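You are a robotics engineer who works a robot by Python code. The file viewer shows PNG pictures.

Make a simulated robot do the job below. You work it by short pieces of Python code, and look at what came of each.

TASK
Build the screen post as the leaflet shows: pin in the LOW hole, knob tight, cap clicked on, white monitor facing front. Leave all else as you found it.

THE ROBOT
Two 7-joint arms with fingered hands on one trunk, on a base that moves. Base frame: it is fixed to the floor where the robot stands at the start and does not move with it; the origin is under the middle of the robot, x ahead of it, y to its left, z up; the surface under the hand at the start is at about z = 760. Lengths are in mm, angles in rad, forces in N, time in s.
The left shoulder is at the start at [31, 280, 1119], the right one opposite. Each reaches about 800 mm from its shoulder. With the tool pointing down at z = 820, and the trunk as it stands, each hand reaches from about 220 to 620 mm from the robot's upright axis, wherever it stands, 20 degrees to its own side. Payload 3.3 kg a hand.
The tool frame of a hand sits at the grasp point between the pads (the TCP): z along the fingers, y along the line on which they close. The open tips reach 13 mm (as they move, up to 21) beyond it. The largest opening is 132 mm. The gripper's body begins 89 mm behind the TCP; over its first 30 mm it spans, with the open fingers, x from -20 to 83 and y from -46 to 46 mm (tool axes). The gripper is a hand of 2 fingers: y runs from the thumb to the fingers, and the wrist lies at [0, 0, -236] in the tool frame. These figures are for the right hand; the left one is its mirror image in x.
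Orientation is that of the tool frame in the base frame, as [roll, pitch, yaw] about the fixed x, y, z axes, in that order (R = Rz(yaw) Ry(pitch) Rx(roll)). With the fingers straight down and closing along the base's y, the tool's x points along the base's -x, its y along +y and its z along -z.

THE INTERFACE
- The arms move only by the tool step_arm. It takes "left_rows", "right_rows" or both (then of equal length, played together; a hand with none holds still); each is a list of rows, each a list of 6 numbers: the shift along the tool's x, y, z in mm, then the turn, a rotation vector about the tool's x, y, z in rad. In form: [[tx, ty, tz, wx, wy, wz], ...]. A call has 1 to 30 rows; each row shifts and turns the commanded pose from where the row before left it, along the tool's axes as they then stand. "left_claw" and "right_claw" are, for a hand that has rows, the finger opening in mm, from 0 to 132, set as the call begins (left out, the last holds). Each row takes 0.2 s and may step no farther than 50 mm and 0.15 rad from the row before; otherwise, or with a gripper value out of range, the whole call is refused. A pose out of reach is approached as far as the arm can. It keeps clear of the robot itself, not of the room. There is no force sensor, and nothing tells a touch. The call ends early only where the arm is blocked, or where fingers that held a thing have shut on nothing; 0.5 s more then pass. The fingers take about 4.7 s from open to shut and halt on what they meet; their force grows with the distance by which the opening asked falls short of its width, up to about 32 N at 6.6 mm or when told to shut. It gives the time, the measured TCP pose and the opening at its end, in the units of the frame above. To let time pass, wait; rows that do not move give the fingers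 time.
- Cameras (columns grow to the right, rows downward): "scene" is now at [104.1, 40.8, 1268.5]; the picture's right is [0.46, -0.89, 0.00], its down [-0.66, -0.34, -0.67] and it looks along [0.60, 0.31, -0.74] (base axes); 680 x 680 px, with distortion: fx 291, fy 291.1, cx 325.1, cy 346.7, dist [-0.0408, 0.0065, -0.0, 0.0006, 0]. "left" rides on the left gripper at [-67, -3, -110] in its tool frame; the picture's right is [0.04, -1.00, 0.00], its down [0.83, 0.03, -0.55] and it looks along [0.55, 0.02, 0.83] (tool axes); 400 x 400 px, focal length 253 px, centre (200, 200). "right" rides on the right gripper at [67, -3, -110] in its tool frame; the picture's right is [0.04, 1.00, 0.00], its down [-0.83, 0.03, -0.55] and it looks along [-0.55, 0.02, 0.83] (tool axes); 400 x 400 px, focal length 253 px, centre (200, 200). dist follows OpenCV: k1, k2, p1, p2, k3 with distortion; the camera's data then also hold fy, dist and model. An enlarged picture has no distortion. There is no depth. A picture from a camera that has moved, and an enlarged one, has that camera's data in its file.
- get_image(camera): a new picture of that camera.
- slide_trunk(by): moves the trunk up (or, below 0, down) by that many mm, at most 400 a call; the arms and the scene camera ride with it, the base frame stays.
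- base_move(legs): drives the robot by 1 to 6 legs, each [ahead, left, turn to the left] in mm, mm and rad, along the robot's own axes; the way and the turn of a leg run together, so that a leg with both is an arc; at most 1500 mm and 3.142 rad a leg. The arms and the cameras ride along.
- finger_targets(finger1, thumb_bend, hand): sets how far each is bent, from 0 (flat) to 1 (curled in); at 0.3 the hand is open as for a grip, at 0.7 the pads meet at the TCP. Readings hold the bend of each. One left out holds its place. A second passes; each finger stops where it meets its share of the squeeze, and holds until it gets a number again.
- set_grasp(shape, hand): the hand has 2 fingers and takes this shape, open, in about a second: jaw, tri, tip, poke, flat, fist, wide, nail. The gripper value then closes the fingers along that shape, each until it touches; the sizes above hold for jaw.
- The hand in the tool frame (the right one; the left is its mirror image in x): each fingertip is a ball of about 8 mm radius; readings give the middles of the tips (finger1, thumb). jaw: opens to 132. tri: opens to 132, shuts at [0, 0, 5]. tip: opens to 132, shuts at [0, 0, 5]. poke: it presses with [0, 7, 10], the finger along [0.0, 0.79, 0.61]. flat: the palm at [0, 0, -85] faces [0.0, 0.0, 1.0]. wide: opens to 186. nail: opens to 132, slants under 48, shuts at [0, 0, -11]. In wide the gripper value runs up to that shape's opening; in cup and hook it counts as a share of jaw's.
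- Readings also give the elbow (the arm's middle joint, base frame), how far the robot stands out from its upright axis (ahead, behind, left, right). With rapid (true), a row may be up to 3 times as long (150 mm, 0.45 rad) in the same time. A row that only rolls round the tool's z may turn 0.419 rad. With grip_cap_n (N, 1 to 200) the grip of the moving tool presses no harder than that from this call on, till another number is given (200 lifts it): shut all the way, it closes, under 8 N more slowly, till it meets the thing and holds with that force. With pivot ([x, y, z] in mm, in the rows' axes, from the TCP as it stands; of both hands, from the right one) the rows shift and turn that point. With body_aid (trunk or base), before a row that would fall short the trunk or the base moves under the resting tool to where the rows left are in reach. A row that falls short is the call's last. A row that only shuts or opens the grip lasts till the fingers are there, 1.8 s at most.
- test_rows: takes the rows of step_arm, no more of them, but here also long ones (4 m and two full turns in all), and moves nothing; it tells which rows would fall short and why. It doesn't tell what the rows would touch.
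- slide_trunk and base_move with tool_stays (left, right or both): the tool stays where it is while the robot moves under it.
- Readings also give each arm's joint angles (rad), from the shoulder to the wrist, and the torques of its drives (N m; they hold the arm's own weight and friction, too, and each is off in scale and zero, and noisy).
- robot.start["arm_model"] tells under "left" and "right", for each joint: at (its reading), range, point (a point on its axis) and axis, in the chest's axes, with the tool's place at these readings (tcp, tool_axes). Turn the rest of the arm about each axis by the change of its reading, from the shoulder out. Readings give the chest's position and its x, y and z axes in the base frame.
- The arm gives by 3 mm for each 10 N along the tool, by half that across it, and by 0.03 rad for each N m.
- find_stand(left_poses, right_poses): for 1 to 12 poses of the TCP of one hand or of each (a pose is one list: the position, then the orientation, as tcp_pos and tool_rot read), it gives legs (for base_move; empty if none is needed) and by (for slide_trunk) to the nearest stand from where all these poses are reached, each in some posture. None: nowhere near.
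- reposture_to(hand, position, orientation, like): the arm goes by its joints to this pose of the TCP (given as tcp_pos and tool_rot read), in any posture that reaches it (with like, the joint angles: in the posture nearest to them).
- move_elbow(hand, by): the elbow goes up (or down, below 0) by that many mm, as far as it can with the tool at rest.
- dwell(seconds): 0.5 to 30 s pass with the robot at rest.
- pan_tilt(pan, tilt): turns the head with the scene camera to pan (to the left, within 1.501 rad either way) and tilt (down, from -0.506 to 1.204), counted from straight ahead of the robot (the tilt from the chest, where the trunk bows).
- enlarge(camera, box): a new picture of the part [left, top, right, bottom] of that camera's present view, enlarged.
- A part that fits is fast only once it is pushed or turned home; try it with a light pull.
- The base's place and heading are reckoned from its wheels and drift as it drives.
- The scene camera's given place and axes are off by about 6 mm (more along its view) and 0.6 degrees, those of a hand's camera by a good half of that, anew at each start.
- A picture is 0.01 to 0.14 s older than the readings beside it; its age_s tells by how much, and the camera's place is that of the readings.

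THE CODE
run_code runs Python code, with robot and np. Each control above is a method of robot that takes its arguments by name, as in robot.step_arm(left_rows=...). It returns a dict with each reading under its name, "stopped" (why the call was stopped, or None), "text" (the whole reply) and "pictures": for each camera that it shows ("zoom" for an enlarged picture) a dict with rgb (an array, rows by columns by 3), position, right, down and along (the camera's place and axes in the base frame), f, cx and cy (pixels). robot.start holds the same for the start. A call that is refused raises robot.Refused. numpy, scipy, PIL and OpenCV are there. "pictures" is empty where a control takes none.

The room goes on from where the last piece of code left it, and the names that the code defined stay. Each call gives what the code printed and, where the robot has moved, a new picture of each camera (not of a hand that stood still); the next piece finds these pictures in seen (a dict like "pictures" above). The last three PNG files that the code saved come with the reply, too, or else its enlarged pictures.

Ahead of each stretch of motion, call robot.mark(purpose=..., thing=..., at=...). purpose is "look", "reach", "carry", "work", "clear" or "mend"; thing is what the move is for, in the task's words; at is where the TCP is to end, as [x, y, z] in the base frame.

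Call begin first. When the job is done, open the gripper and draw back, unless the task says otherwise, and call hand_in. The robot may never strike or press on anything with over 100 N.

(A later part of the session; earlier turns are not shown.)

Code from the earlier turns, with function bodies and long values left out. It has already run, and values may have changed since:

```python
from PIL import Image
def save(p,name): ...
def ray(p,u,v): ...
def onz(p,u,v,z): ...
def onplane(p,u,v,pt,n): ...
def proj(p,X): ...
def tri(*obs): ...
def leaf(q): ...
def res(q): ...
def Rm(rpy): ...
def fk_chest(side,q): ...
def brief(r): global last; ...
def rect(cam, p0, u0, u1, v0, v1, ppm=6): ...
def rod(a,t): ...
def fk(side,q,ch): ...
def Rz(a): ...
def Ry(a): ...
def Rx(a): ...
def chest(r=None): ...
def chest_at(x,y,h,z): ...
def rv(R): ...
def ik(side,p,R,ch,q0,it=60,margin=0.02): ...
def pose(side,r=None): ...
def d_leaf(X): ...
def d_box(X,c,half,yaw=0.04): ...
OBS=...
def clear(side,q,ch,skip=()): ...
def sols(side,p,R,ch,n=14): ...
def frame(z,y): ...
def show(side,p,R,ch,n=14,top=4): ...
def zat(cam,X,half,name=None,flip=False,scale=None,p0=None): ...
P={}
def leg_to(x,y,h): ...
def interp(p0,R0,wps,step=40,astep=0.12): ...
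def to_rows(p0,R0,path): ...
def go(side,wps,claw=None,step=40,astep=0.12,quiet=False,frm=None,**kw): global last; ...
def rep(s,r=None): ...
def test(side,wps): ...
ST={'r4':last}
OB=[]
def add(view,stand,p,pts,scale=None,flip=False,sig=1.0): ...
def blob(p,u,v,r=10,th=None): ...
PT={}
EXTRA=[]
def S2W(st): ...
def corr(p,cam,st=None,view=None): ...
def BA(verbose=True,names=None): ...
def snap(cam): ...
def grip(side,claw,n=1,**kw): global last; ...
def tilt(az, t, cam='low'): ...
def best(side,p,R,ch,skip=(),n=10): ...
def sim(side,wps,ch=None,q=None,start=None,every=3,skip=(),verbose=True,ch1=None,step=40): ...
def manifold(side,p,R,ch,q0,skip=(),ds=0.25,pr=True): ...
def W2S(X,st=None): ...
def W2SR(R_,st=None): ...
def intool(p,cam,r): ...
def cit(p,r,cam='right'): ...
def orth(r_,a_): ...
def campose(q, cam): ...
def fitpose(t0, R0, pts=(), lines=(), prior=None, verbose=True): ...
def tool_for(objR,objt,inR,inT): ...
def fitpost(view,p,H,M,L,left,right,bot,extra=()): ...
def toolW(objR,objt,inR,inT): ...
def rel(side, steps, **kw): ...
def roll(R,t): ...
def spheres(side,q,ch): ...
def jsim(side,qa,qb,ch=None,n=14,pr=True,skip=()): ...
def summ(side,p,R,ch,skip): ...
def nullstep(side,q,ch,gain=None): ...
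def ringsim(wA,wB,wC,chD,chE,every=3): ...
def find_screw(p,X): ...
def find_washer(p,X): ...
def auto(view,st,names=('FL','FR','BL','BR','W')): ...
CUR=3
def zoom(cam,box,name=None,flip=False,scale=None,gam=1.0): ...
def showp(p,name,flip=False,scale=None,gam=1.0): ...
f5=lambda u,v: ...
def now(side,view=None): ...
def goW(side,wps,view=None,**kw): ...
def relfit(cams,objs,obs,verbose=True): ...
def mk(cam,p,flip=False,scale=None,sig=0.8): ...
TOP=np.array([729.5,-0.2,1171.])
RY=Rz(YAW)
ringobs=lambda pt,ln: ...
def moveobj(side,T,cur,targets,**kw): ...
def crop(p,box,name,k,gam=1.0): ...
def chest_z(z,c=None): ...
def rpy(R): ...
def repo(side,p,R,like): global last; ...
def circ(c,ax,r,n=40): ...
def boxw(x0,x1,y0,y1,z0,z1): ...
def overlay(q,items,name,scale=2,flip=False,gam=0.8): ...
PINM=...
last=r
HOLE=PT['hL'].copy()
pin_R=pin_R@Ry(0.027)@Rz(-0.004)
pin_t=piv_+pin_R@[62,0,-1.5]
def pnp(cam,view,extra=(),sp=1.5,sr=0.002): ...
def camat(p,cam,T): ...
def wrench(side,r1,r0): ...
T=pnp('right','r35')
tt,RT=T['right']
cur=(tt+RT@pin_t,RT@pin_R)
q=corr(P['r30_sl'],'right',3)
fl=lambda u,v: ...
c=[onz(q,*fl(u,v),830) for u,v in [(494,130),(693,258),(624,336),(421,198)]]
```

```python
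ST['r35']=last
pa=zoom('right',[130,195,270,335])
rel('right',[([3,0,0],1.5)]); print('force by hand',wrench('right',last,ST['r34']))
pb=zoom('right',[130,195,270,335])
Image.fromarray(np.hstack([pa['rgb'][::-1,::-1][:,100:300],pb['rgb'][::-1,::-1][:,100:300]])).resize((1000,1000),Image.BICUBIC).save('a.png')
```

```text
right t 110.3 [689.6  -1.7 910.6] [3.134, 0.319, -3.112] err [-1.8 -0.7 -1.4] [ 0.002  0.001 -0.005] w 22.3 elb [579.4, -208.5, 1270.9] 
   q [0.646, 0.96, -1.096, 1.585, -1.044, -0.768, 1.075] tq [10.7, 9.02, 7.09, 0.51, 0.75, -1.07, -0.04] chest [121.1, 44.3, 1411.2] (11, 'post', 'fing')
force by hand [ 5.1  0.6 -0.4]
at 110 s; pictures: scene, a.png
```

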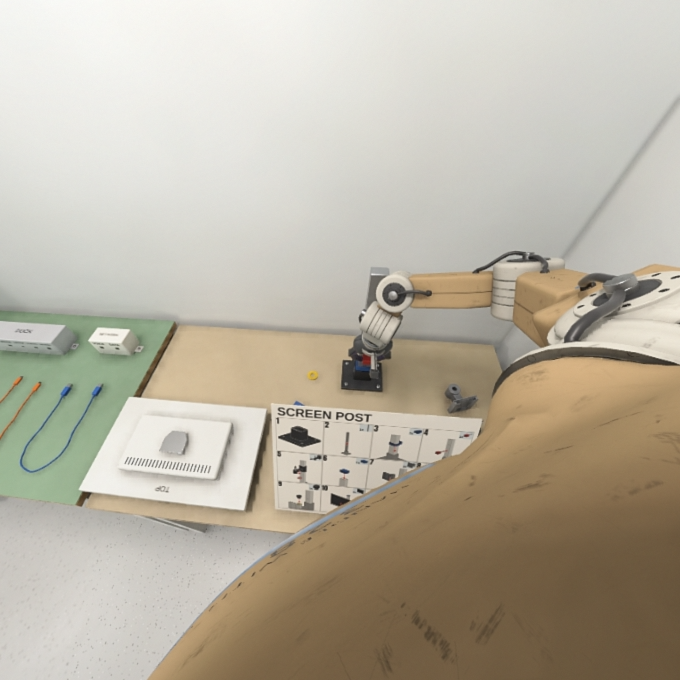

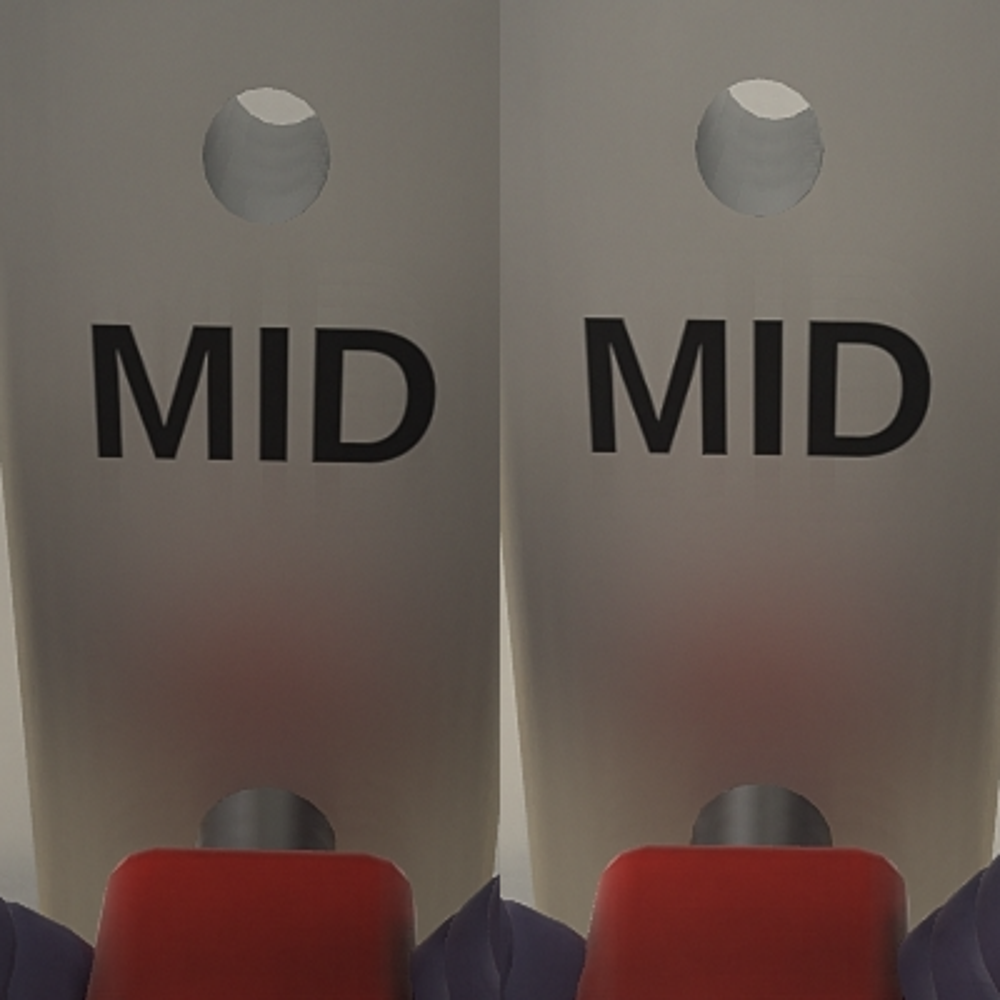

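```python
f4=lambda u,v:(190+u/4,420+v/4)
add('s10',2,P['s10_parts'],dict(v3=f4(205,136),v4=f4(577,200),v1=f4(578,463),v2=f4(198,386)))
add('r30',3,P['r30_sl'],dict(v1=(494,130),v2=(693,258),v3=(624,336),v4=(421,198),piv=(310,443)),flip=True)
add('r18',3,P['r18_sl'],dict(v4=(686,402)))
EXTRA.append(lambda:np.diff([PT[n][2] for n in ('v1','v2','v3','v4')])/0.1)
BA(names=['v1','v2','v3','v4','piv','hL','top'])
c=[PT[n] for n in('v1','v2','v3','v4')]; SC_=np.mean(c,0); syaw=np.arctan2(*(PT['piv']-SC_)[[1,0]]); print(SC_,np.degrees(syaw),np.degrees(np.arctan2(*(c[1]+c[2]-c[0]-c[3])[[1,0]]))-90,np.linalg.norm((PT['piv']-SC_)[:2]))
# slider frame as mounted: x back, arm along -x, origin sleeve bottom centre
SL0=(np.array([SC_[0],SC_[1],760.]),Rz(syaw+np.pi))
SLM=boxw(-20.5,20.5,-26.5,26.5,0,70)+boxw(-83,-20.5,-11,11,16,36)+[circ([-96,0,z],[0,0,1],r) for z,r in[(0,17),(36,17),(36,6.5),(76,6.5),(86,4)]]
overlay(corr(P['r30_sl'],'right',3,'r30'),[(SL0,SLM)],'a.png',flip=True,gam=.55)
overlay(corr(P['r18_sl'],'right',3,'r18'),[(SL0,SLM)],'b.png',flip=True,gam=.55)
Rs=tilt(np.degrees(syaw)+180,24); Gs=SL0[0]+SL0[1]@[-40,0,27]-Rs[:,2]*5; print(Gs)
FING=[44]
for z in (1411,1470):
    manifold('right',Gs,Rs,chest_z(z),[0.5,1.2,-2,1,-0.5,0.5,-2.5],skip=('slider',),ds=0.35);print()
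    manifold('right',[688,-1,1225],tilt(1.3,24),chest_z(z),[1.5,1.2,-2.2,2,-1.2,-0.8,1.5],ds=0.35);print()
```

```text
right [-0.535 -1.685 -0.537  0.003  0.003  0.007]
scene [-0.744 -2.288  1.817  0.001  0.003  0.009]
left [ 0.  0.  0.  0. -0. -0.]
{1: array([0., 0., 0.]), 0: array([-0.153, -8.069, -0.016]), 2: array([ 0.479, -1.933, -0.003]), 3: array([ 0.819, -0.837, -0.002])}
hL [715.2  -0.5 905. ] [0.5 0.5 0.6]
piv [ 568.6 -310.6  847.4] [0.9 0.7 0.7]
top [ 729.7    0.5 1169.4] [1.5 0.7 1.4]
v1 [ 456.  -303.8  829.5] [1.  0.8 0.6]
v2 [ 466.8 -262.9  829.6] [0.9 0.8 0.6]
v3 [ 495.2 -270.   829.6] [0.9 0.8 0.6]
v4 [ 485.2 -310.9  829.6] [0.9 0.8 0.6]
rms 0.45 [('s10', 'kBR', array([-1.2, -2.5]))]
[ 475.801 -286.881  829.566] -14.357817238752409 -14.243037963803715 95.82253603347341
[ 516.521 -297.304  791.568]
   [ 0.6   1.04 -2.5   0.97  0.2   0.57 -1.64] [ 560. -257. 1264.] (13, 'table', 'fing')
   [ 0.53  1.08 -2.27  0.98  0.01  0.57 -1.8 ] [ 556. -267. 1267.] (13, 'table', 'fing')
   [ 0.44  1.1  -2.03  0.98 -0.18  0.57 -1.95] [ 551. -276. 1267.] (13, 'table', 'fing')
   [ 0.33  1.11 -1.79  0.95 -0.35  0.55 -2.1 ] [ 544. -283. 1264.] (13, 'table', 'fing')
   [ 0.22  1.1  -1.54  0.92 -0.51  0.52 -2.24] [ 537. -288. 1259.] (13, 'table', 'fing')
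   [ 0.13  1.08 -1.3   0.86 -0.67  0.47 -2.39] [ 529. -291. 1252.] (13, 'table', 'fing')
   [ 0.05  1.04 -1.07  0.79 -0.83  0.41 -2.55] [ 521. -291. 1243.] (13, 'table', 'fing')
   [ 0.    0.99 -0.85  0.69 -0.97  0.32 -2.71] [ 514. -288. 1232.] (13, 'table', 'fing')
   [-0.01  0.93 -0.64  0.58 -1.1   0.2  -2.89] [ 509. -281. 1222.] (13, 'table', 'fing')

   [ 2.5   0.9  -2.4   2.21 -1.37  0.    1.9 ] [ 584. -197. 1555.] (45, 'post', 'fing')

no ik

   [ 2.35  0.89 -2.49  2.22 -1.24 -0.18  1.94] [ 598. -179. 1593.] (45, 'post', 'fing')
   [ 2.2   0.98 -2.25  2.21 -1.41 -0.2   1.92] [ 609. -189. 1563.] (45, 'post', 'fing')
at 110 s; pictures: a.png, b.png
```

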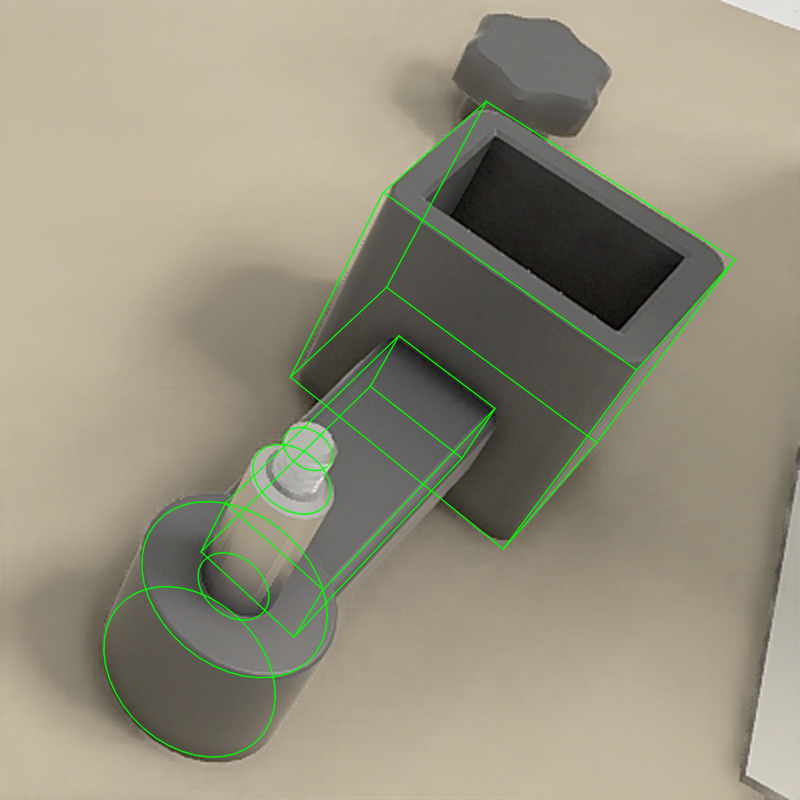

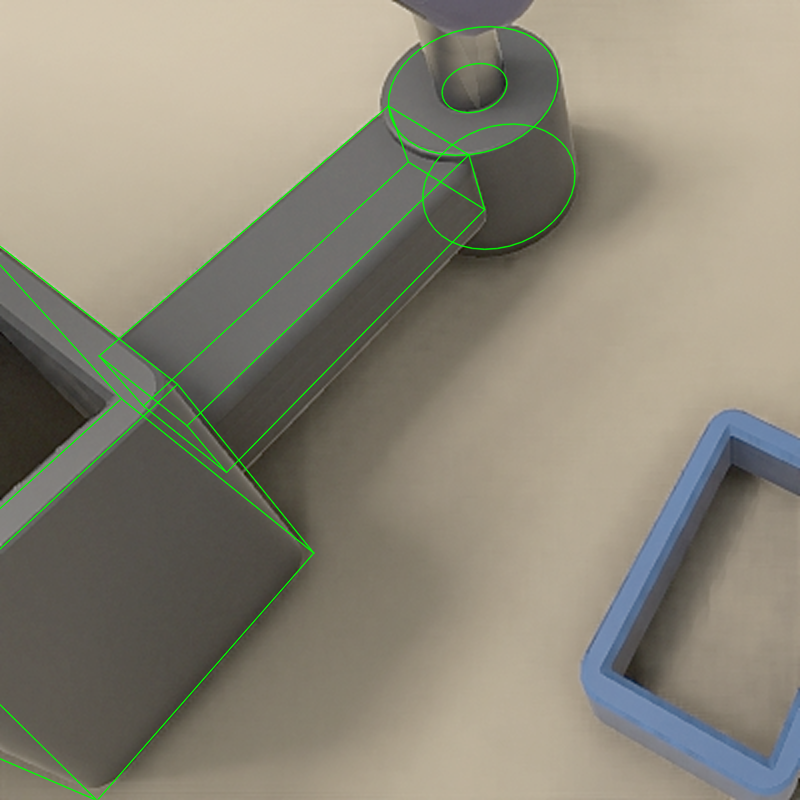

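```python
SLM=boxw(-20.5,20.5,-26.5,26.5,0,70)+boxw(-83,-20.5,-12,12,14.5,35)+[circ([-96,0,z],[0,0,1],r) for z,r in[(0,18),(37,18),(37,6.5),(76,6.5),(87,4)]]
Gs=SL0[0]+SL0[1]@[-40,0,25.5]-Rs[:,2]*5; preS=Gs+[0,0,85]
p_,R_=pose('right')
wA=[([672,-4,955],R_),([668,-90,965],tilt(25,10))]
q1,ok,wc=sim('right',wA,every=2)
ms=manifold('right',preS,Rs,chest(),[0.6,1.3,-2,1.3,-0.3,0.5,-2],ds=0.35)
qpre,ok=ik('right',preS,Rs,chest(),[0.55,1.4,-2.05,1.5,-0.3,0.4,-1.8]); print(qpre)
jsim('right',q1,qpre,n=10)
print('rows'); q2,ok,wc=sim('right',wA+[([610,-235,930],tilt(110,14)),(preS,Rs),(Gs,Rs)],every=3)
```

```text
0 [681.  -4. 933.] True [ 0.67  0.98 -1.07  1.68 -1.18 -0.78  1.2 ] elb [ 585. -211. 1276.] (21, 'post', 'fing')
2 [671. -26. 958.] True [ 0.68  1.1  -1.06  1.82 -1.23 -0.7   1.18] elb [ 588. -236. 1299.] (35, 'post', 'fing')
4 [669. -68. 962.] True [ 0.61  1.28 -1.06  1.87 -1.09 -0.52  0.86] elb [ 581. -278. 1331.] (47, 'post', 'fing')
5 [668. -90. 965.] True [ 0.59  1.35 -1.06  1.87 -1.03 -0.42  0.71] elb [ 577. -293. 1346.] (61, 'post', 'fing')
worst (21, 'post', 'fing') n 6
   [ 0.89  1.41 -2.3   1.42 -0.35  0.42 -2.04] [ 566. -311. 1355.] (12, 'slider', 'fing')
   [ 0.68  1.43 -2.04  1.42 -0.42  0.41 -2.08] [ 561. -317. 1352.] (12, 'slider', 'fing')
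   [ 0.47  1.44 -1.77  1.41 -0.48  0.4  -2.12] [ 556. -322. 1350.] (12, 'slider', 'fing')
   [ 0.25  1.44 -1.51  1.4  -0.54  0.39 -2.16] [ 552. -327. 1347.] (12, 'slider', 'fing')
   [ 0.03  1.43 -1.24  1.39 -0.6   0.37 -2.2 ] [ 547. -331. 1344.] (12, 'slider', 'fing')
   [-0.17  1.41 -0.97  1.38 -0.67  0.35 -2.25] [ 541. -336. 1340.] (12, 'slider', 'fing')
   [-0.36  1.38 -0.71  1.36 -0.77  0.32 -2.31] [ 533. -342. 1334.] (12, 'slider', 'fing')
   [-0.5   1.31 -0.45  1.33 -0.89  0.26 -2.39] [ 522. -349. 1324.] (12, 'slider', 'fing')
   [-0.57  1.22 -0.21  1.29 -1.05  0.18 -2.49] [ 507. -354. 1308.] (12, 'slider', 'fing')
   [-0.58  1.12 -0.    1.23 -1.22  0.05 -2.61] [ 490. -357. 1288.] (12, 'slider', 'fing')
   [-0.55  1.    0.19  1.16 -1.38 -0.12 -2.72] [ 474. -354. 1267.] (12, 'slider', 'fing')
[ 0.682  1.431 -2.038  1.416 -0.42   0.412 -2.084]
0.0 [668. -90. 965.] [ 0.16  0.07 -0.98] elb [ 577. -293. 1346.] (61, 'post', 'fing')
0.11 [ 646. -107.  942.] [ 0.07  0.07 -1.  ] elb [ 575. -295. 1346.] (82, 'leaf', 'cam')
0.22 [ 626. -127.  923.] [-0.02  0.06 -1.  ] elb [ 574. -297. 1346.] (62, 'strut', 'fing')
0.33 [ 607. -147.  907.] [-0.09  0.06 -0.99] elb [ 573. -299. 1347.] (49, 'strut', 'fing')
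0.44 [ 589. -169.  894.] [-0.16  0.06 -0.99] elb [ 571. -302. 1347.] (65, 'strut', 'fing')
0.56 [ 572. -193.  884.] [-0.22  0.07 -0.97] elb [ 569. -305. 1348.] (69, 'leaf', 'palm')
0.67 [ 557. -217.  877.] [-0.27  0.08 -0.96] elb [ 567. -308. 1349.] (40, 'slider', 'fing')
0.78 [ 543. -243.  873.] [-0.32  0.08 -0.95] elb [ 565. -311. 1350.] (16, 'slider', 'fing')
0.89 [ 529. -270.  873.] [-0.36  0.09 -0.93] elb [ 563. -314. 1351.] (12, 'slider', 'fing')
1.0 [ 516. -297.  875.] [-0.39  0.1  -0.91] elb [ 561. -317. 1352.] (12, 'slider', 'fing')
rows
0 [681.  -4. 933.] True [ 0.67  0.98 -1.07  1.68 -1.18 -0.78  1.2 ] elb [ 585. -211. 1276.] (21, 'post', 'fing')
3 [670. -47. 960.] True [ 0.64  1.19 -1.06  1.85 -1.16 -0.61  1.02] elb [ 585. -259. 1315.] (39, 'post', 'fing')
6 [ 664. -101.  962.] True [ 0.54  1.41 -1.08  1.89 -0.94 -0.39  0.56] elb [ 572. -304. 1356.] (75, 'post', 'fing')
9 [ 650. -135.  954.] True [ 0.43  1.54 -1.16  1.9  -0.67 -0.26  0.12] elb [ 560. -326. 1384.] (90, 'leaf', 'cam')
12 [ 637. -168.  946.] True [ 0.34  1.62 -1.25  1.85 -0.47 -0.1  -0.3 ] elb [ 553. -336. 1403.] (92, 'strut', 'fing')
15 [ 623. -202.  938.] True [ 0.28  1.65 -1.31  1.77 -0.37  0.06 -0.7 ] elb [ 550. -339. 1410.] (92, 'leaf', 'fing')
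18 [ 610. -235.  930.] True [ 0.22  1.65 -1.35  1.68 -0.33  0.2  -1.08] elb [ 549. -340. 1409.] (76, 'slider', 'fing')
21 [ 579. -256.  912.] True [ 0.18  1.6  -1.37  1.58 -0.36  0.32 -1.44] elb [ 551. -338. 1392.] (49, 'slider', 'fing')
24 [ 548. -277.  893.] True [ 0.17  1.52 -1.39  1.48 -0.45  0.38 -1.81] elb [ 551. -334. 1370.] (30, 'slider', 'fing')
27 [ 517. -297.  875.] True [ 0.18  1.44 -1.42  1.4  -0.56  0.38 -2.17] elb [ 550. -328. 1346.] (12, 'slider', 'fing')
30 [ 517. -297.  790.] True [ 0.2   1.09 -1.49  0.89 -0.55  0.51 -2.28] elb [ 534. -288. 1255.] (-12, 'slider', 'fing')
worst (-12, 'slider', 'fing') n 31
at 110 s; pictures: none, as the robot has not moved
```

```python
robot.mark(purpose="clear", thing="pin", at=[672,-4,955])
grip('right',44)
go('right',[([672,-4,955],R_,18)],quiet=True)
P['r36']=zoom('right',[130,70,270,210],'a.png',True,2,.8)
robot.mark(purpose="reach", thing="arm with sleeve", at=W2S(Gs).tolist())
goW('right',[([668,-90,965],tilt(25,10)),([610,-235,940],tilt(110,14)),([525,-297,890],tilt(160,22)),(Gs+[0,0,62],Rs,20)],astep=0.14)
ST['r37']=last; P['r37']=zoom('right',[80,0,320,240]); overlay(corr(P['r37'],'right',CUR),[(SL0,SLM)],'b.png',flip=True,gam=.55)
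P['s37']=zat('scene',W2S(HOLE),57); crop(P['s37'],[205,205,470,470],'c.png',3);
```

```text
stop None w 44.2 [[-0.6, 29.2, 5.4], [-0.4, -30.1, 5.6]] [0.57, 0.57]
right t 117.7 [ 515.1 -297.   852.6] err [-1.4  0.3  0.6] [-0.001  0.004  0.002] w 44.2 elb [543.2, -322.2, 1322.9] 
   q [0.108, 1.356, -1.34, 1.288, -0.586, 0.398, -2.225] tq [0.9, 13.86, 1.65, -0.78, -0.31, 0.14, -0.06] chest z 1411.1 (-10, 'slider', 'fing')
at 118 s; pictures: scene, right, a.png, b.png, c.png
```

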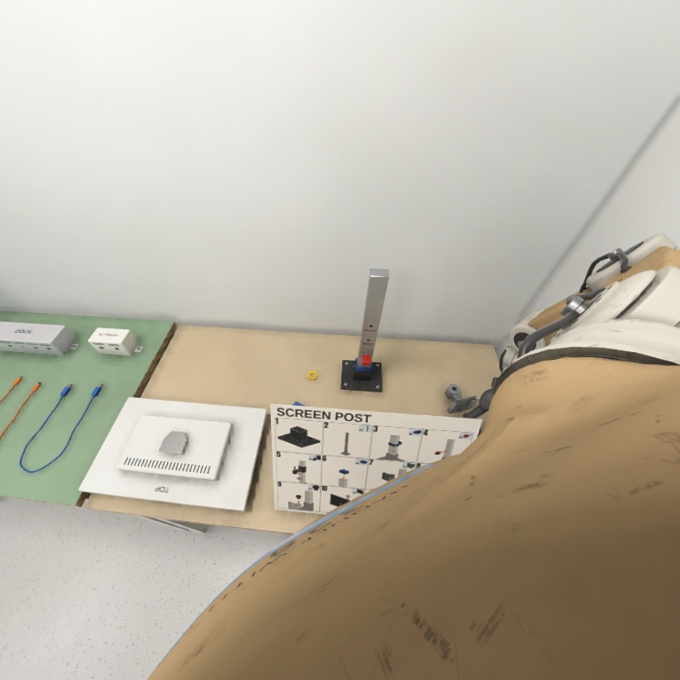

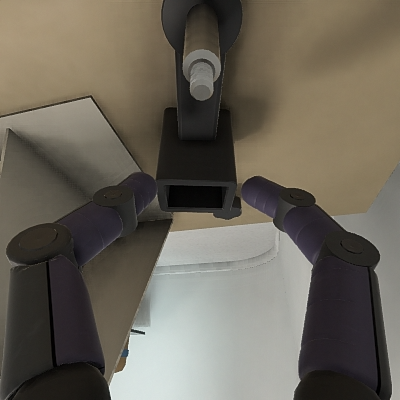

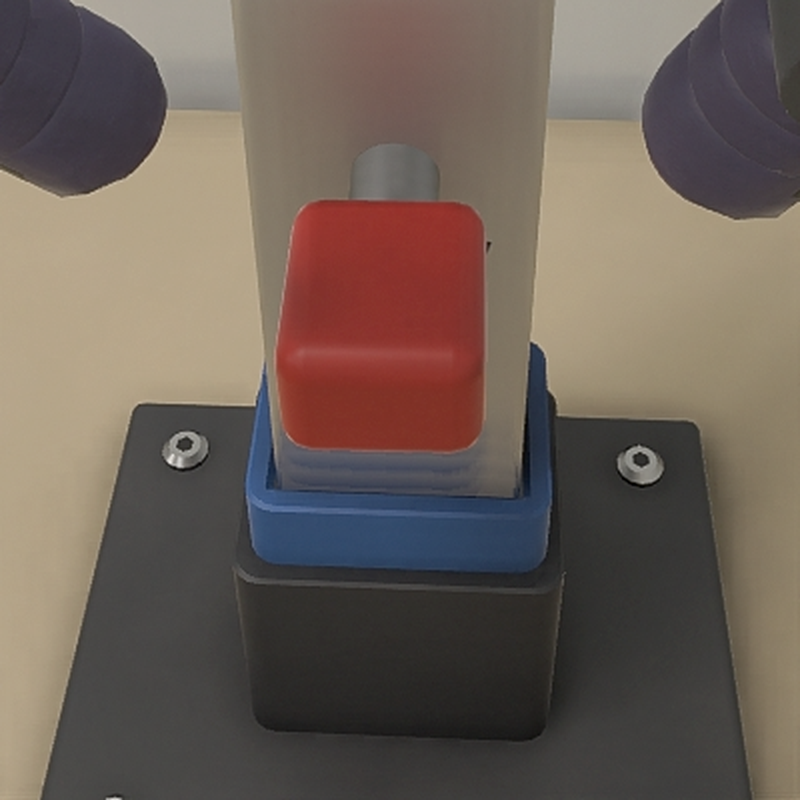

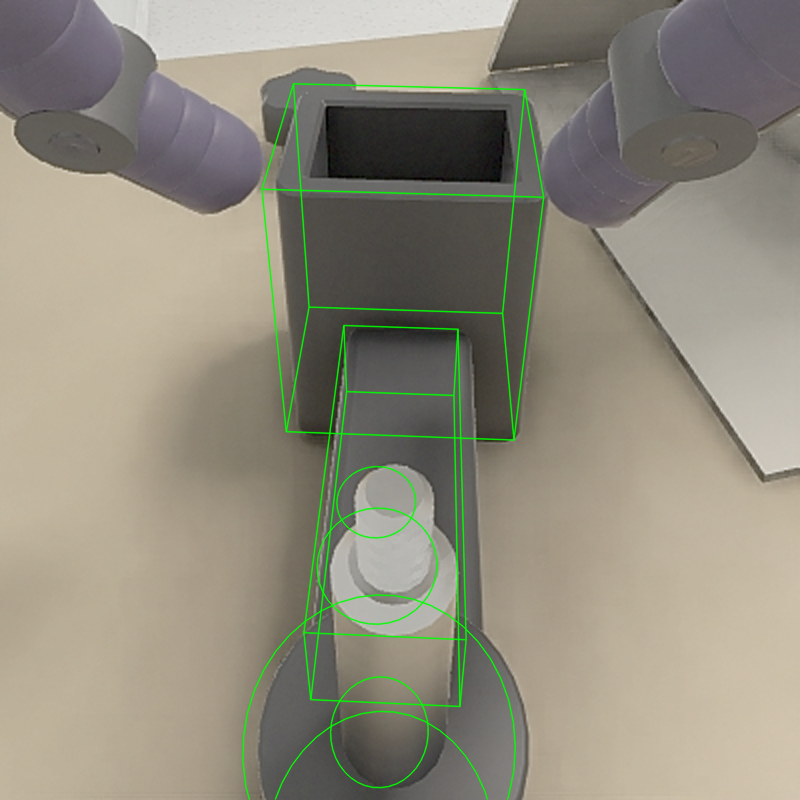

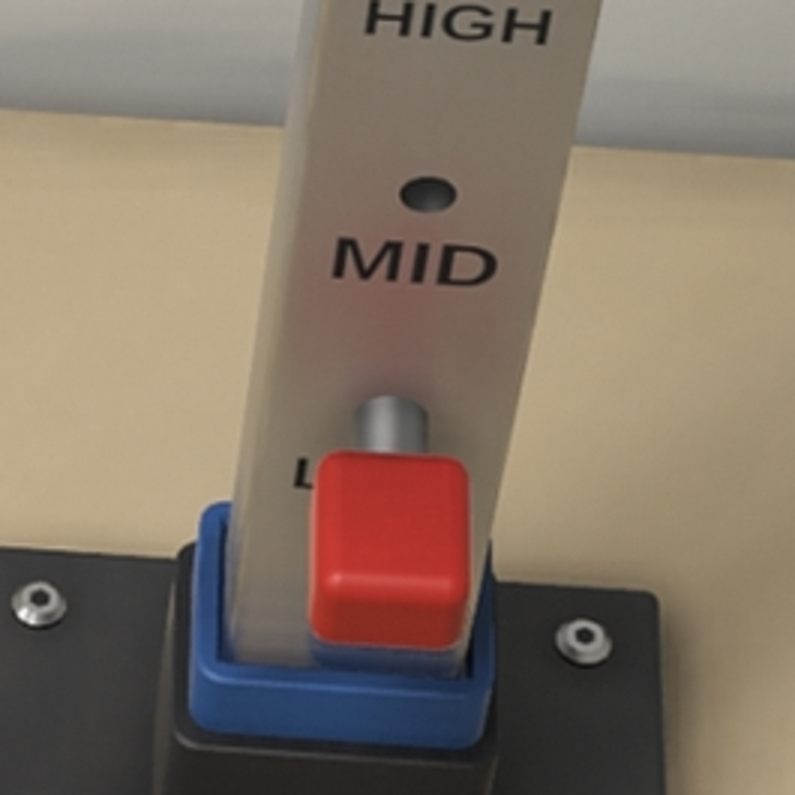

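```python
SL1=(SL0[0]+SL0[1]@[-0.7,-1.9,0],SL0[1]); Gs=SL1[0]+SL1[1]@[-40,0,25.5]-Rs[:,2]*5
goW('right',[(Gs+[0,0,15],Rs,22),(Gs,Rs,8)])
ST['r38']=last; P['r38']=zoom('right',[60,80,340,360]); q=corr(P['r38'],'right',CUR); overlay(q,[(SL1,SLM)],'a.png',flip=True,gam=.55)
```

```text
right t 119.2 [ 518.3 -298.   790.6] err [ 0.6 -2.3  0.5] [-0.002  0.004  0.002] w 44.2 elb [531.5, -285.0, 1253.9] 
   q [0.213, 1.098, -1.506, 0.892, -0.55, 0.525, -2.278] tq [1.21, 12.92, 1.32, -1.52, -0.29, 0.13, -0.05] chest z 1409.4 (-11, 'slider', 'fing')
at 119 s; pictures: scene, right, a.png
```

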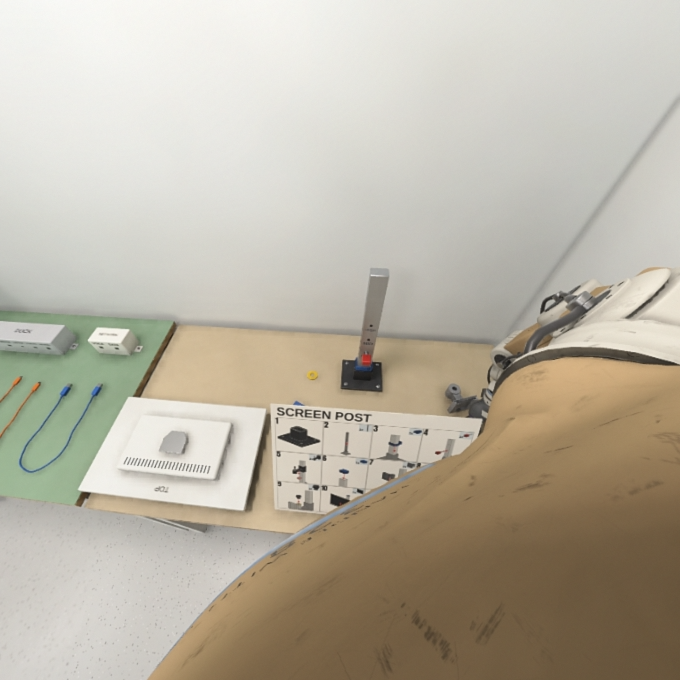

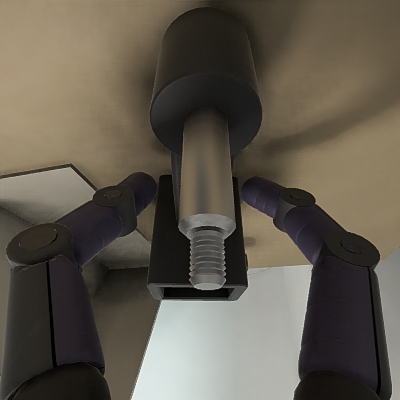

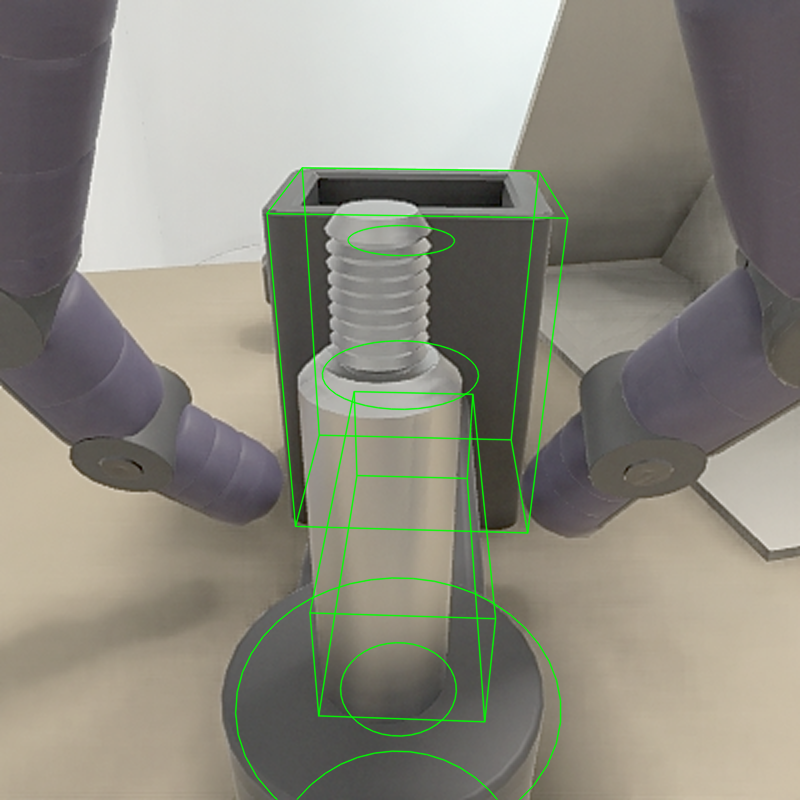

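```python
grip('right',0); ST['r39a']=last
P['r39a']=zoom('right',[100,120,300,320],'a.png',True,2,.5)
robot.mark(purpose="carry", thing="arm with sleeve", at=[688,-1,942])
rel('right',[([0,0,16],8),([15,-5,90],25)])
ST['r39']=last; P['r39']=zoom('right',[100,120,300,320],'b.png',True,2,.5); print(last['right_fingertips'])
```

```text
stop None w 22.5 [[-0.8, 18.9, 4.4], [-0.1, -16.5, 3.9]] [0.64, 0.64]
right t 123.0 [ 534.7 -303.4  880.2] [3.136, 0.422, -0.248] err [ 1.5 -0.6  0.2] [0. 0. 0.] w 22.4 elb [548.6, -325.3, 1347.8] 
   q [0.237, 1.438, -1.436, 1.328, -0.625, 0.44, -2.22] tq [1.94, 14.13, 2.02, -0.89, -0.63, 0.32, -0.07] chest [122.3, 43.5, 1409.4] (16, 'slider', 'fing')
[[-0.8, 18.9, 4.4], [-0.1, -16.5, 3.9]]
at 123 s; pictures: scene, right, a.png, b.png
```

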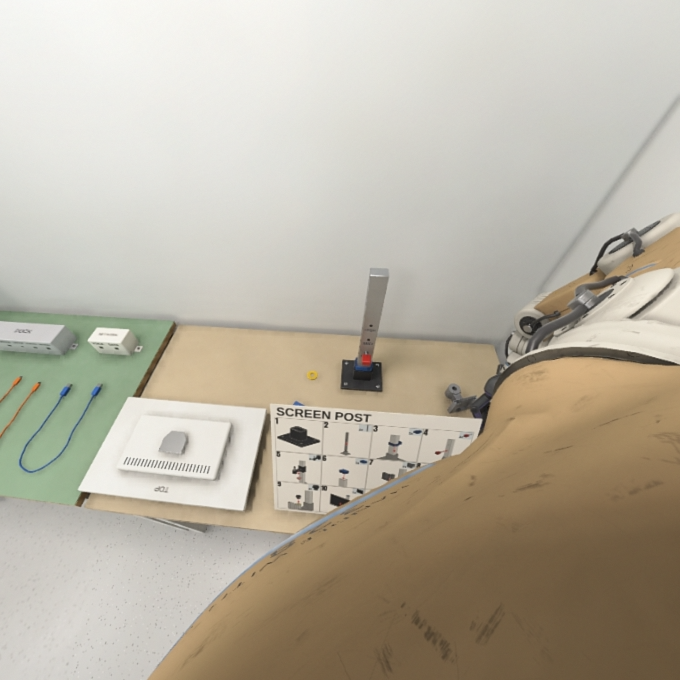

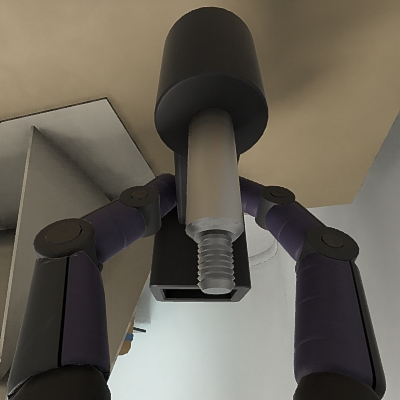

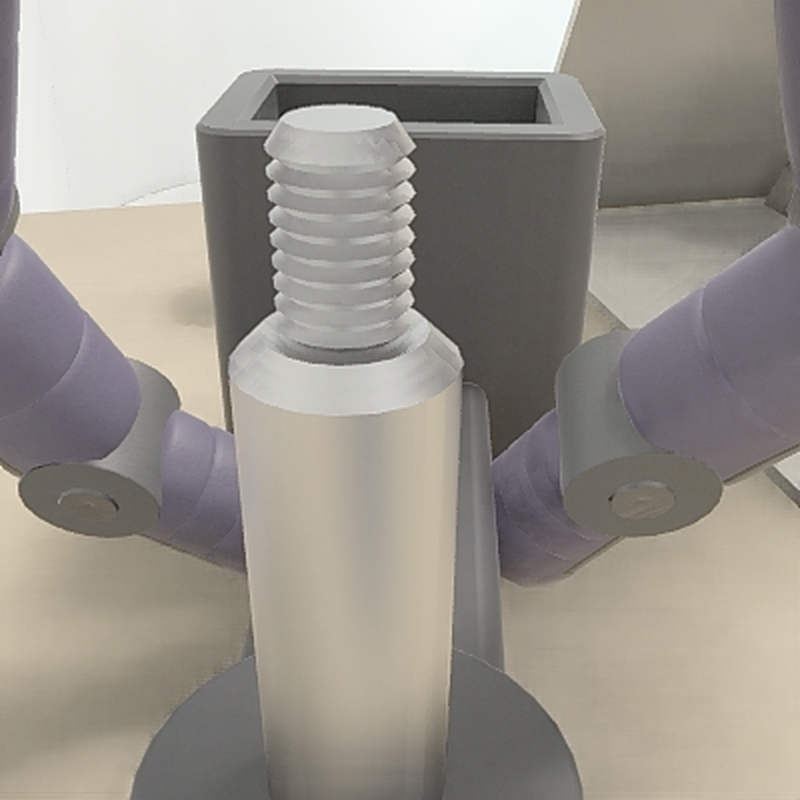

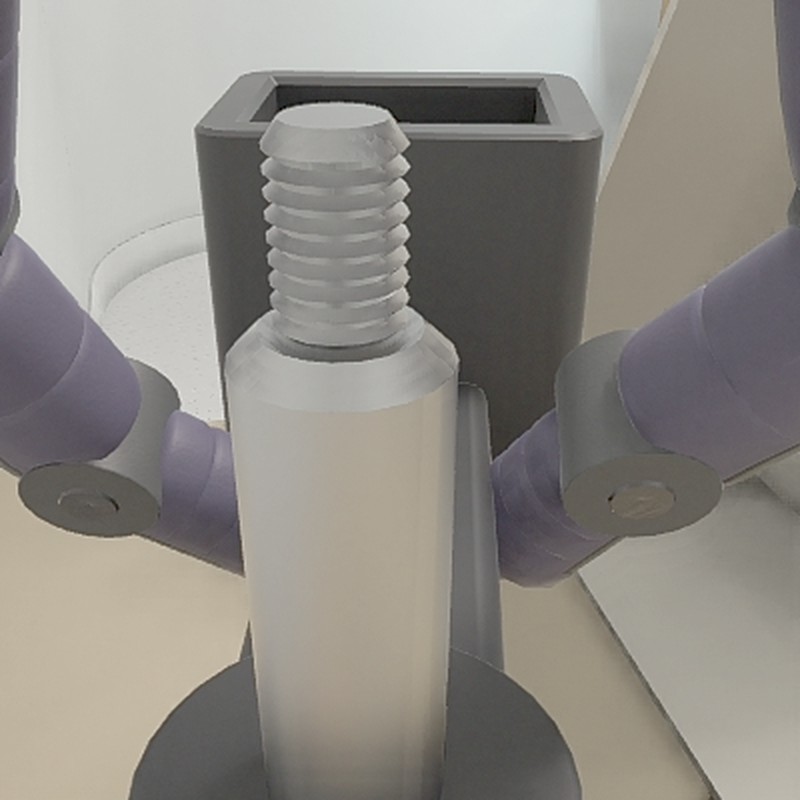

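```python
tt,RT=now('right'); t38,R38=campose(corr(P['r38'],'right',CUR),'right'); sl_t=R38.T@(SL1[0]-t38); sl_R=R38.T@SL1[1]
def slobs(p):
    pt,ln=mk('right',p,flip=True,sig=0.6)
    return pt('sl',[14.9,21.1,69.7],(271,78))+pt('sl',[14.9,-21.1,69.7],(543,80))+pt('sl',[-14.9,21.1,69.7],(246,122))+pt('sl',[-14.9,-21.1,69.7],(557,125))+pt('sl',[-96,0,88],(334,116),s=2)+pt('sl',[-96,0,73],(341,361),s=6)
O,T=relfit({'right':(.01,.0001)},{'sl':(tt+RT@sl_t,RT@sl_R,[2,3,2,.03,.006,.03])},slobs(P['r39']))
sl_t=RT.T@(O['sl'][0]-tt); sl_R=RT.T@O['sl'][1]; print(O['sl'][1].T@(tt-O['sl'][0]),rv(tilt(0,24)@sl_R))
OBS.pop('slider'); FING=[22]
pT,RT_=toolW(RY,TOP+[0,0,26],sl_R,sl_t); pB,_=toolW(RY,[TOP[0],TOP[1],911],sl_R,sl_t); ch=chest_z(1474)
ms=manifold('right',pT,RT_,ch,[2.35,0.89,-2.49,2.22,-1.24,-0.18,1.94],ds=0.15)
qtop=ik('right',pT,RT_,ch,[2.3,0.92,-2.4,2.22,-1.3,-0.18,1.94])[0]
jsim('right',last['right_joint angles'],qtop,ch,n=14)
q4,ok,wc=sim('right',[(pB,RT_)],ch=ch,q=qtop,every=1)
```

```text
big res [(0, ('right', 'sl', 'p', [-3.4, -0.3])), (2, ('right', 'sl', 'p', [3.3, 0.5]))] rms 1.49
 cam right [ 0.  0. -0.  0.  0. -0.]
 obj sl [ 489.21 -292.93  849.47] rot [-0.01  -0.008  2.886] sd [1.055 0.46  0.237 0.004 0.002 0.003]
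[-46.265  -1.169  29.793] [-0.009  0.01  -0.007]
   [ 2.35  0.89 -2.49  2.26 -1.24 -0.21  1.97] [ 599. -181. 1596.] (48, 'post', 'fing')
   [ 2.29  0.93 -2.39  2.26 -1.32 -0.21  1.96] [ 605. -186. 1582.] (48, 'post', 'fing')
   [ 2.22  0.97 -2.28  2.26 -1.39 -0.22  1.96] [ 609. -190. 1569.] (48, 'post', 'fing')
   [ 2.16  1.   -2.19  2.25 -1.45 -0.23  1.96] [ 612. -192. 1559.] (48, 'post', 'fing')
0.0 [ 535. -304.  945.] [-0.4   0.1  -0.91] elb [ 554. -327. 1409.] (88, 'leaf', 'fing')
0.08 [ 531. -253.  942.] [-0.42  0.13 -0.9 ] elb [ 560. -316. 1402.] (74, 'leaf', 'fing')
0.15 [ 528. -204.  946.] [-0.43  0.14 -0.89] elb [ 568. -303. 1397.] (40, 'leaf', 'fing')
0.23 [ 528. -160.  956.] [-0.44  0.15 -0.89] elb [ 577. -288. 1396.] (26, 'leaf', 'fing')
0.31 [ 530. -120.  970.] [-0.43  0.14 -0.89] elb [ 587. -272. 1399.] (19, 'leaf', 'fing')
0.38 [535. -87. 988.] [-0.41  0.12 -0.91] elb [ 597. -256. 1406.] (24, 'leaf', 'fing')
0.46 [ 544.  -59. 1008.] [-0.37  0.1  -0.93] elb [ 606. -240. 1417.] (31, 'leaf', 'fing')
0.54 [ 555.  -38. 1031.] [-0.31  0.07 -0.95] elb [ 614. -225. 1432.] (45, 'leaf', 'fing')
0.62 [ 570.  -21. 1056.] [-0.22  0.05 -0.97] elb [ 620. -211. 1451.] (67, 'leaf', 'fing')
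0.69 [ 588.  -10. 1083.] [-0.12  0.03 -0.99] elb [ 623. -200. 1474.] (72, 'post', 'palm')
0.77 [ 610.   -2. 1114.] [-0.    0.02 -1.  ] elb [ 624. -191. 1499.] (67, 'post', 'fing')
0.85 [ 634.    2. 1147.] [ 0.13  0.02 -0.99] elb [ 621. -186. 1527.] (58, 'post', 'fing')
0.92 [ 659.    1. 1185.] [ 0.27  0.02 -0.96] elb [ 614. -184. 1556.] (40, 'post', 'fing')
1.0 [ 683.   -2. 1227.] [ 0.42  0.02 -0.91] elb [ 604. -185. 1585.] (48, 'post', 'fing')
0 [ 683.   -2. 1191.] True [ 2.18  0.92 -2.42  2.23 -1.24 -0.33  1.96] elb [ 612. -175. 1565.] (22, 'post', 'fing')
1 [ 683.   -2. 1155.] True [ 2.03  0.92 -2.4   2.18 -1.19 -0.43  1.94] elb [ 620. -167. 1540.] (18, 'post', 'fing')
2 [ 683.   -2. 1120.] True [ 1.89  0.92 -2.38  2.12 -1.13 -0.52  1.9 ] elb [ 626. -160. 1514.] (18, 'post', 'fing')
3 [ 683.   -2. 1084.] True [ 1.75  0.91 -2.36  2.04 -1.04 -0.59  1.84] elb [ 628. -154. 1488.] (18, 'post', 'fing')
4 [ 683.   -2. 1048.] True [ 1.62  0.89 -2.35  1.95 -0.94 -0.64  1.77] elb [ 629. -147. 1464.] (18, 'post', 'fing')
5 [ 683.   -2. 1012.] True [ 1.5   0.85 -2.34  1.84 -0.82 -0.67  1.7 ] elb [ 627. -139. 1440.] (18, 'post', 'fing')
6 [683.  -2. 977.] True [ 1.39  0.81 -2.34  1.73 -0.71 -0.68  1.63] elb [ 623. -130. 1415.] (18, 'post', 'fing')
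7 [683.  -2. 941.] True [ 1.28  0.76 -2.34  1.6  -0.6  -0.66  1.58] elb [ 616. -119. 1390.] (18, 'post', 'fing')
worst (18, 'post', 'fing') n 8
at 123 s; pictures: none, as the robot has not moved
```

```python
HELD={'right':[],'left':[]}
_sph=spheres
def spheres(side,q,ch):
    S,N=_sph(side,q,ch)
    if len(HELD[side]):
        t,T,_,_=fk(side,q,ch); H=np.array(HELD[side]); S=np.vstack([S,np.column_stack([t+H[:,:3]@T.T,H[:,3]])]); N=N+['held']*len(H)
    return S,N
HELD['right']=[[*(sl_t+sl_R@np.array(c)),r] for c,r in [([0,0,20],35),([0,0,50],35),([-96,0,18],24)]]
for via,Rv,pre in [([700,-150,1215],tilt(15,22),[([620,-290,990],tilt(120,12))]),([690,-130,1225],tilt(5,24),[([640,-280,1020],tilt(100,10))])]:
    q1,ok,wc=sim('right',pre,ch=ch,every=4)
    qv,ok=ik('right',np.array(via,float),Rv,ch,[2.3,1.2,-2.4,2.1,-1.2,-0.0,1.5]); print(ok,qv)
    jsim('right',q1,qv,ch,n=10)
    q4,ok,wc=sim('right',[(pT,RT_),(pB,RT_)],ch=ch,q=qv,every=3,skip=('post',))
```

```text
0 [ 547. -302.  951.] True [ 0.22  1.47 -1.42  1.35 -0.57  0.45 -2.09] elb [ 553. -330. 1419.] (42, 'leaf', 'held')
4 [ 596. -294.  977.] True [ 0.18  1.6  -1.4   1.47 -0.37  0.4  -1.57] elb [ 551. -340. 1456.] (57, 'leaf', 'held')
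6 [ 620. -290.  990.] True [ 0.19  1.66 -1.4   1.53 -0.32  0.32 -1.32] elb [ 550. -342. 1471.] (80, 'leaf', 'held')
worst (42, 'leaf', 'held') n 7
True [ 1.417  1.775 -1.299  2.264 -1.446 -0.23   1.013]
0.0 [ 620. -290.  990.] [-0.1   0.18 -0.98] elb [ 550. -342. 1471.] (80, 'leaf', 'held')
0.11 [ 629. -254. 1004.] [-0.1   0.19 -0.98] elb [ 549. -343. 1476.] (95, 'leaf', 'held')
0.22 [ 636. -222. 1022.] [-0.08  0.2  -0.98] elb [ 548. -344. 1480.] (107, 'rwall', 'upper')
0.33 [ 643. -196. 1044.] [-0.06  0.2  -0.98] elb [ 546. -346. 1484.] (105, 'rwall', 'upper')
0.44 [ 649. -174. 1069.] [-0.03  0.19 -0.98] elb [ 543. -349. 1487.] (84, 'post', 'held')
0.56 [ 656. -159. 1095.] [ 0.01  0.18 -0.98] elb [ 539. -352. 1489.] (67, 'post', 'held')
0.67 [ 665. -149. 1123.] [ 0.07  0.16 -0.98] elb [ 536. -355. 1490.] (59, 'post', 'held')
0.78 [ 675. -145. 1152.] [ 0.15  0.14 -0.98] elb [ 532. -359. 1489.] (60, 'post', 'held')
0.89 [ 686. -145. 1183.] [ 0.25  0.12 -0.96] elb [ 527. -363. 1488.] (71, 'post', 'held')
1.0 [ 700. -150. 1215.] [ 0.36  0.1  -0.93] elb [ 523. -367. 1485.] (85, 'rwall', 'upper')
0 [ 696. -113. 1218.] True [ 0.5   1.67 -0.42  2.31 -1.46 -0.26  1.28] elb [ 555. -335. 1501.] (116, 'rwall', 'upper')
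3 [ 683.   -2. 1227.] True [-0.7   2.34  0.49  2.27 -1.1  -0.19  1.98] elb [ 589. -170. 1619.] (171, 'bwall', 'held')
6 [ 683.   -2. 1120.] True [-1.1   2.37  0.47  2.13 -0.91 -0.48  1.95] elb [ 619. -130. 1549.] (152, 'leaf', 'held')
7 [ 683.   -2. 1084.] False [-1.15  2.56  0.24  2.07 -0.61 -0.5   1.99] elb [ 612.  -80. 1550.] (139, 'leaf', 'held')
worst (116, 'rwall', 'upper') n 12
0 [ 546. -302.  952.] True [ 0.22  1.47 -1.42  1.35 -0.58  0.45 -2.09] elb [ 553. -330. 1419.] (41, 'leaf', 'held')
4 [ 588. -292.  982.] True [ 0.18  1.61 -1.4   1.48 -0.4   0.42 -1.57] elb [ 551. -340. 1459.] (48, 'leaf', 'held')
8 [ 630. -282. 1012.] True [ 0.24  1.73 -1.4   1.61 -0.32  0.29 -1.06] elb [ 546. -345. 1492.] (96, 'leaf', 'held')
9 [ 640. -280. 1020.] True [ 0.26  1.75 -1.39  1.64 -0.34  0.25 -0.94] elb [ 544. -346. 1498.] (105, 'rwall', 'upper')
worst (39, 'leaf', 'held') n 10
False [ 2.499  1.382 -2.546  2.269 -1.446 -0.327  1.533]
0.0 [ 640. -280. 1020.] [-0.03  0.17 -0.98] elb [ 544. -346. 1498.] (105, 'rwall', 'upper')
0.11 [ 624. -241. 1015.] [-0.07  0.2  -0.98] elb [ 542. -349. 1484.] (97, 'leaf', 'fing')
0.22 [ 612. -200. 1017.] [-0.1   0.22 -0.97] elb [ 545. -347. 1472.] (89, 'leaf', 'fing')
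0.33 [ 605. -162. 1025.] [-0.12  0.22 -0.97] elb [ 550. -341. 1462.] (72, 'leaf', 'held')
0.44 [ 604. -131. 1040.] [-0.11  0.2  -0.97] elb [ 558. -332. 1457.] (68, 'leaf', 'held')
0.56 [ 609. -108. 1061.] [-0.08  0.17 -0.98] elb [ 567. -322. 1458.] (53, 'post', 'held')
0.67 [ 623.  -93. 1087.] [-0.01  0.13 -0.99] elb [ 575. -311. 1465.] (33, 'post', 'held')
0.78 [ 644.  -87. 1118.] [ 0.1   0.09 -0.99] elb [ 581. -303. 1478.] (18, 'post', 'held')
0.89 [ 672.  -89. 1157.] [ 0.24  0.05 -0.97] elb [ 583. -297. 1495.] (20, 'post', 'held')
1.0 [ 703.  -98. 1203.] [ 0.4   0.01 -0.92] elb [ 582. -296. 1515.] (43, 'post', 'held')
0 [ 696.  -66. 1211.] True [ 2.39  1.22 -2.48  2.29 -1.39 -0.29  1.7 ] elb [ 595. -260. 1543.] (159, 'bwall', 'held')
3 [ 683.   -2. 1191.] True [ 2.17  0.93 -2.41  2.23 -1.25 -0.33  1.96] elb [ 613. -176. 1563.] (171, 'bwall', 'held')
6 [ 683.   -2. 1084.] True [ 1.75  0.91 -2.36  2.04 -1.04 -0.59  1.84] elb [ 628. -154. 1488.] (138, 'leaf', 'held')
9 [683.  -2. 977.] True [ 1.39  0.81 -2.34  1.73 -0.71 -0.68  1.63] elb [ 623. -130. 1415.] (72, 'leaf', 'cam')
10 [683.  -2. 941.] True [ 1.28  0.76 -2.34  1.6  -0.6  -0.66  1.58] elb [ 616. -120. 1390.] (63, 'leaf', 'cam')
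worst (63, 'leaf', 'cam') n 11
at 123 s; pictures: none, as the robot has not moved
```

```python
resu=[]
for pre in [([620,-270,1080],tilt(125,14)),([640,-250,1130],tilt(110,14)),([660,-220,1160],tilt(95,16)),([600,-270,1140],tilt(135,18))]:
    q1,ok,wc=sim('right',[pre],ch=ch,verbose=False)
    for d in ([0,0,0],[-10,5,10],[-25,10,10],[0,10,15]):
        qv,ok2=ik('right',pT+d,RT_,ch,[2.35,0.89,-2.45,2.26,-1.26,-0.2,1.97])
        print(pre[0],d,ok,wc,ok2,qv.round(2),jsim('right',q1,qv,ch,n=25,pr=False))
```

```text
[620, -270, 1080] [0, 0, 0] True (28, 'leaf', 'held') True [ 2.34  0.9  -2.46  2.26 -1.26 -0.21  1.97] (-15, 'post', 'held')
[620, -270, 1080] [-10, 5, 10] True (28, 'leaf', 'held') True [ 2.36  0.87 -2.44  2.3  -1.28 -0.17  2.03] (-3, 'post', 'held')
[620, -270, 1080] [-25, 10, 10] True (28, 'leaf', 'held') True [ 2.35  0.82 -2.42  2.35 -1.28 -0.17  2.12] (7, 'post', 'held')
[620, -270, 1080] [0, 10, 15] True (28, 'leaf', 'held') True [ 2.36  0.87 -2.44  2.24 -1.28 -0.15  1.98] (-9, 'post', 'held')
[640, -250, 1130] [0, 0, 0] True (25, 'leaf', 'held') True [ 2.34  0.9  -2.46  2.26 -1.26 -0.21  1.97] (-14, 'post', 'held')
[640, -250, 1130] [-10, 5, 10] True (25, 'leaf', 'held') True [ 2.36  0.87 -2.44  2.3  -1.28 -0.17  2.03] (-1, 'post', 'held')
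[640, -250, 1130] [-25, 10, 10] True (25, 'leaf', 'held') True [ 2.35  0.82 -2.42  2.35 -1.28 -0.17  2.12] (8, 'post', 'held')
[640, -250, 1130] [0, 10, 15] True (25, 'leaf', 'held') True [ 2.36  0.87 -2.44  2.24 -1.28 -0.15  1.98] (-8, 'post', 'held')
[660, -220, 1160] [0, 0, 0] True (22, 'leaf', 'held') True [ 2.34  0.9  -2.46  2.26 -1.26 -0.21  1.97] (-12, 'post', 'held')
[660, -220, 1160] [-10, 5, 10] True (22, 'leaf', 'held') True [ 2.36  0.87 -2.44  2.3  -1.28 -0.17  2.03] (0, 'post', 'held')
[660, -220, 1160] [-25, 10, 10] True (22, 'leaf', 'held') True [ 2.35  0.82 -2.42  2.35 -1.28 -0.17  2.12] (9, 'post', 'held')
[660, -220, 1160] [0, 10, 15] True (22, 'leaf', 'held') True [ 2.36  0.87 -2.44  2.24 -1.28 -0.15  1.98] (-8, 'post', 'held')
[600, -270, 1140] [0, 0, 0] True (25, 'leaf', 'held') True [ 2.34  0.9  -2.46  2.26 -1.26 -0.21  1.97] (-15, 'post', 'held')
[600, -270, 1140] [-10, 5, 10] True (25, 'leaf', 'held') True [ 2.36  0.87 -2.44  2.3  -1.28 -0.17  2.03] (-2, 'post', 'held')
[600, -270, 1140] [-25, 10, 10] True (25, 'leaf', 'held') True [ 2.35  0.82 -2.42  2.35 -1.28 -0.17  2.12] (8, 'post', 'held')
[600, -270, 1140] [0, 10, 15] True (25, 'leaf', 'held') True [ 2.36  0.87 -2.44  2.24 -1.28 -0.15  1.98] (-7, 'post', 'held')
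at 123 s; pictures: none, as the robot has not moved
```

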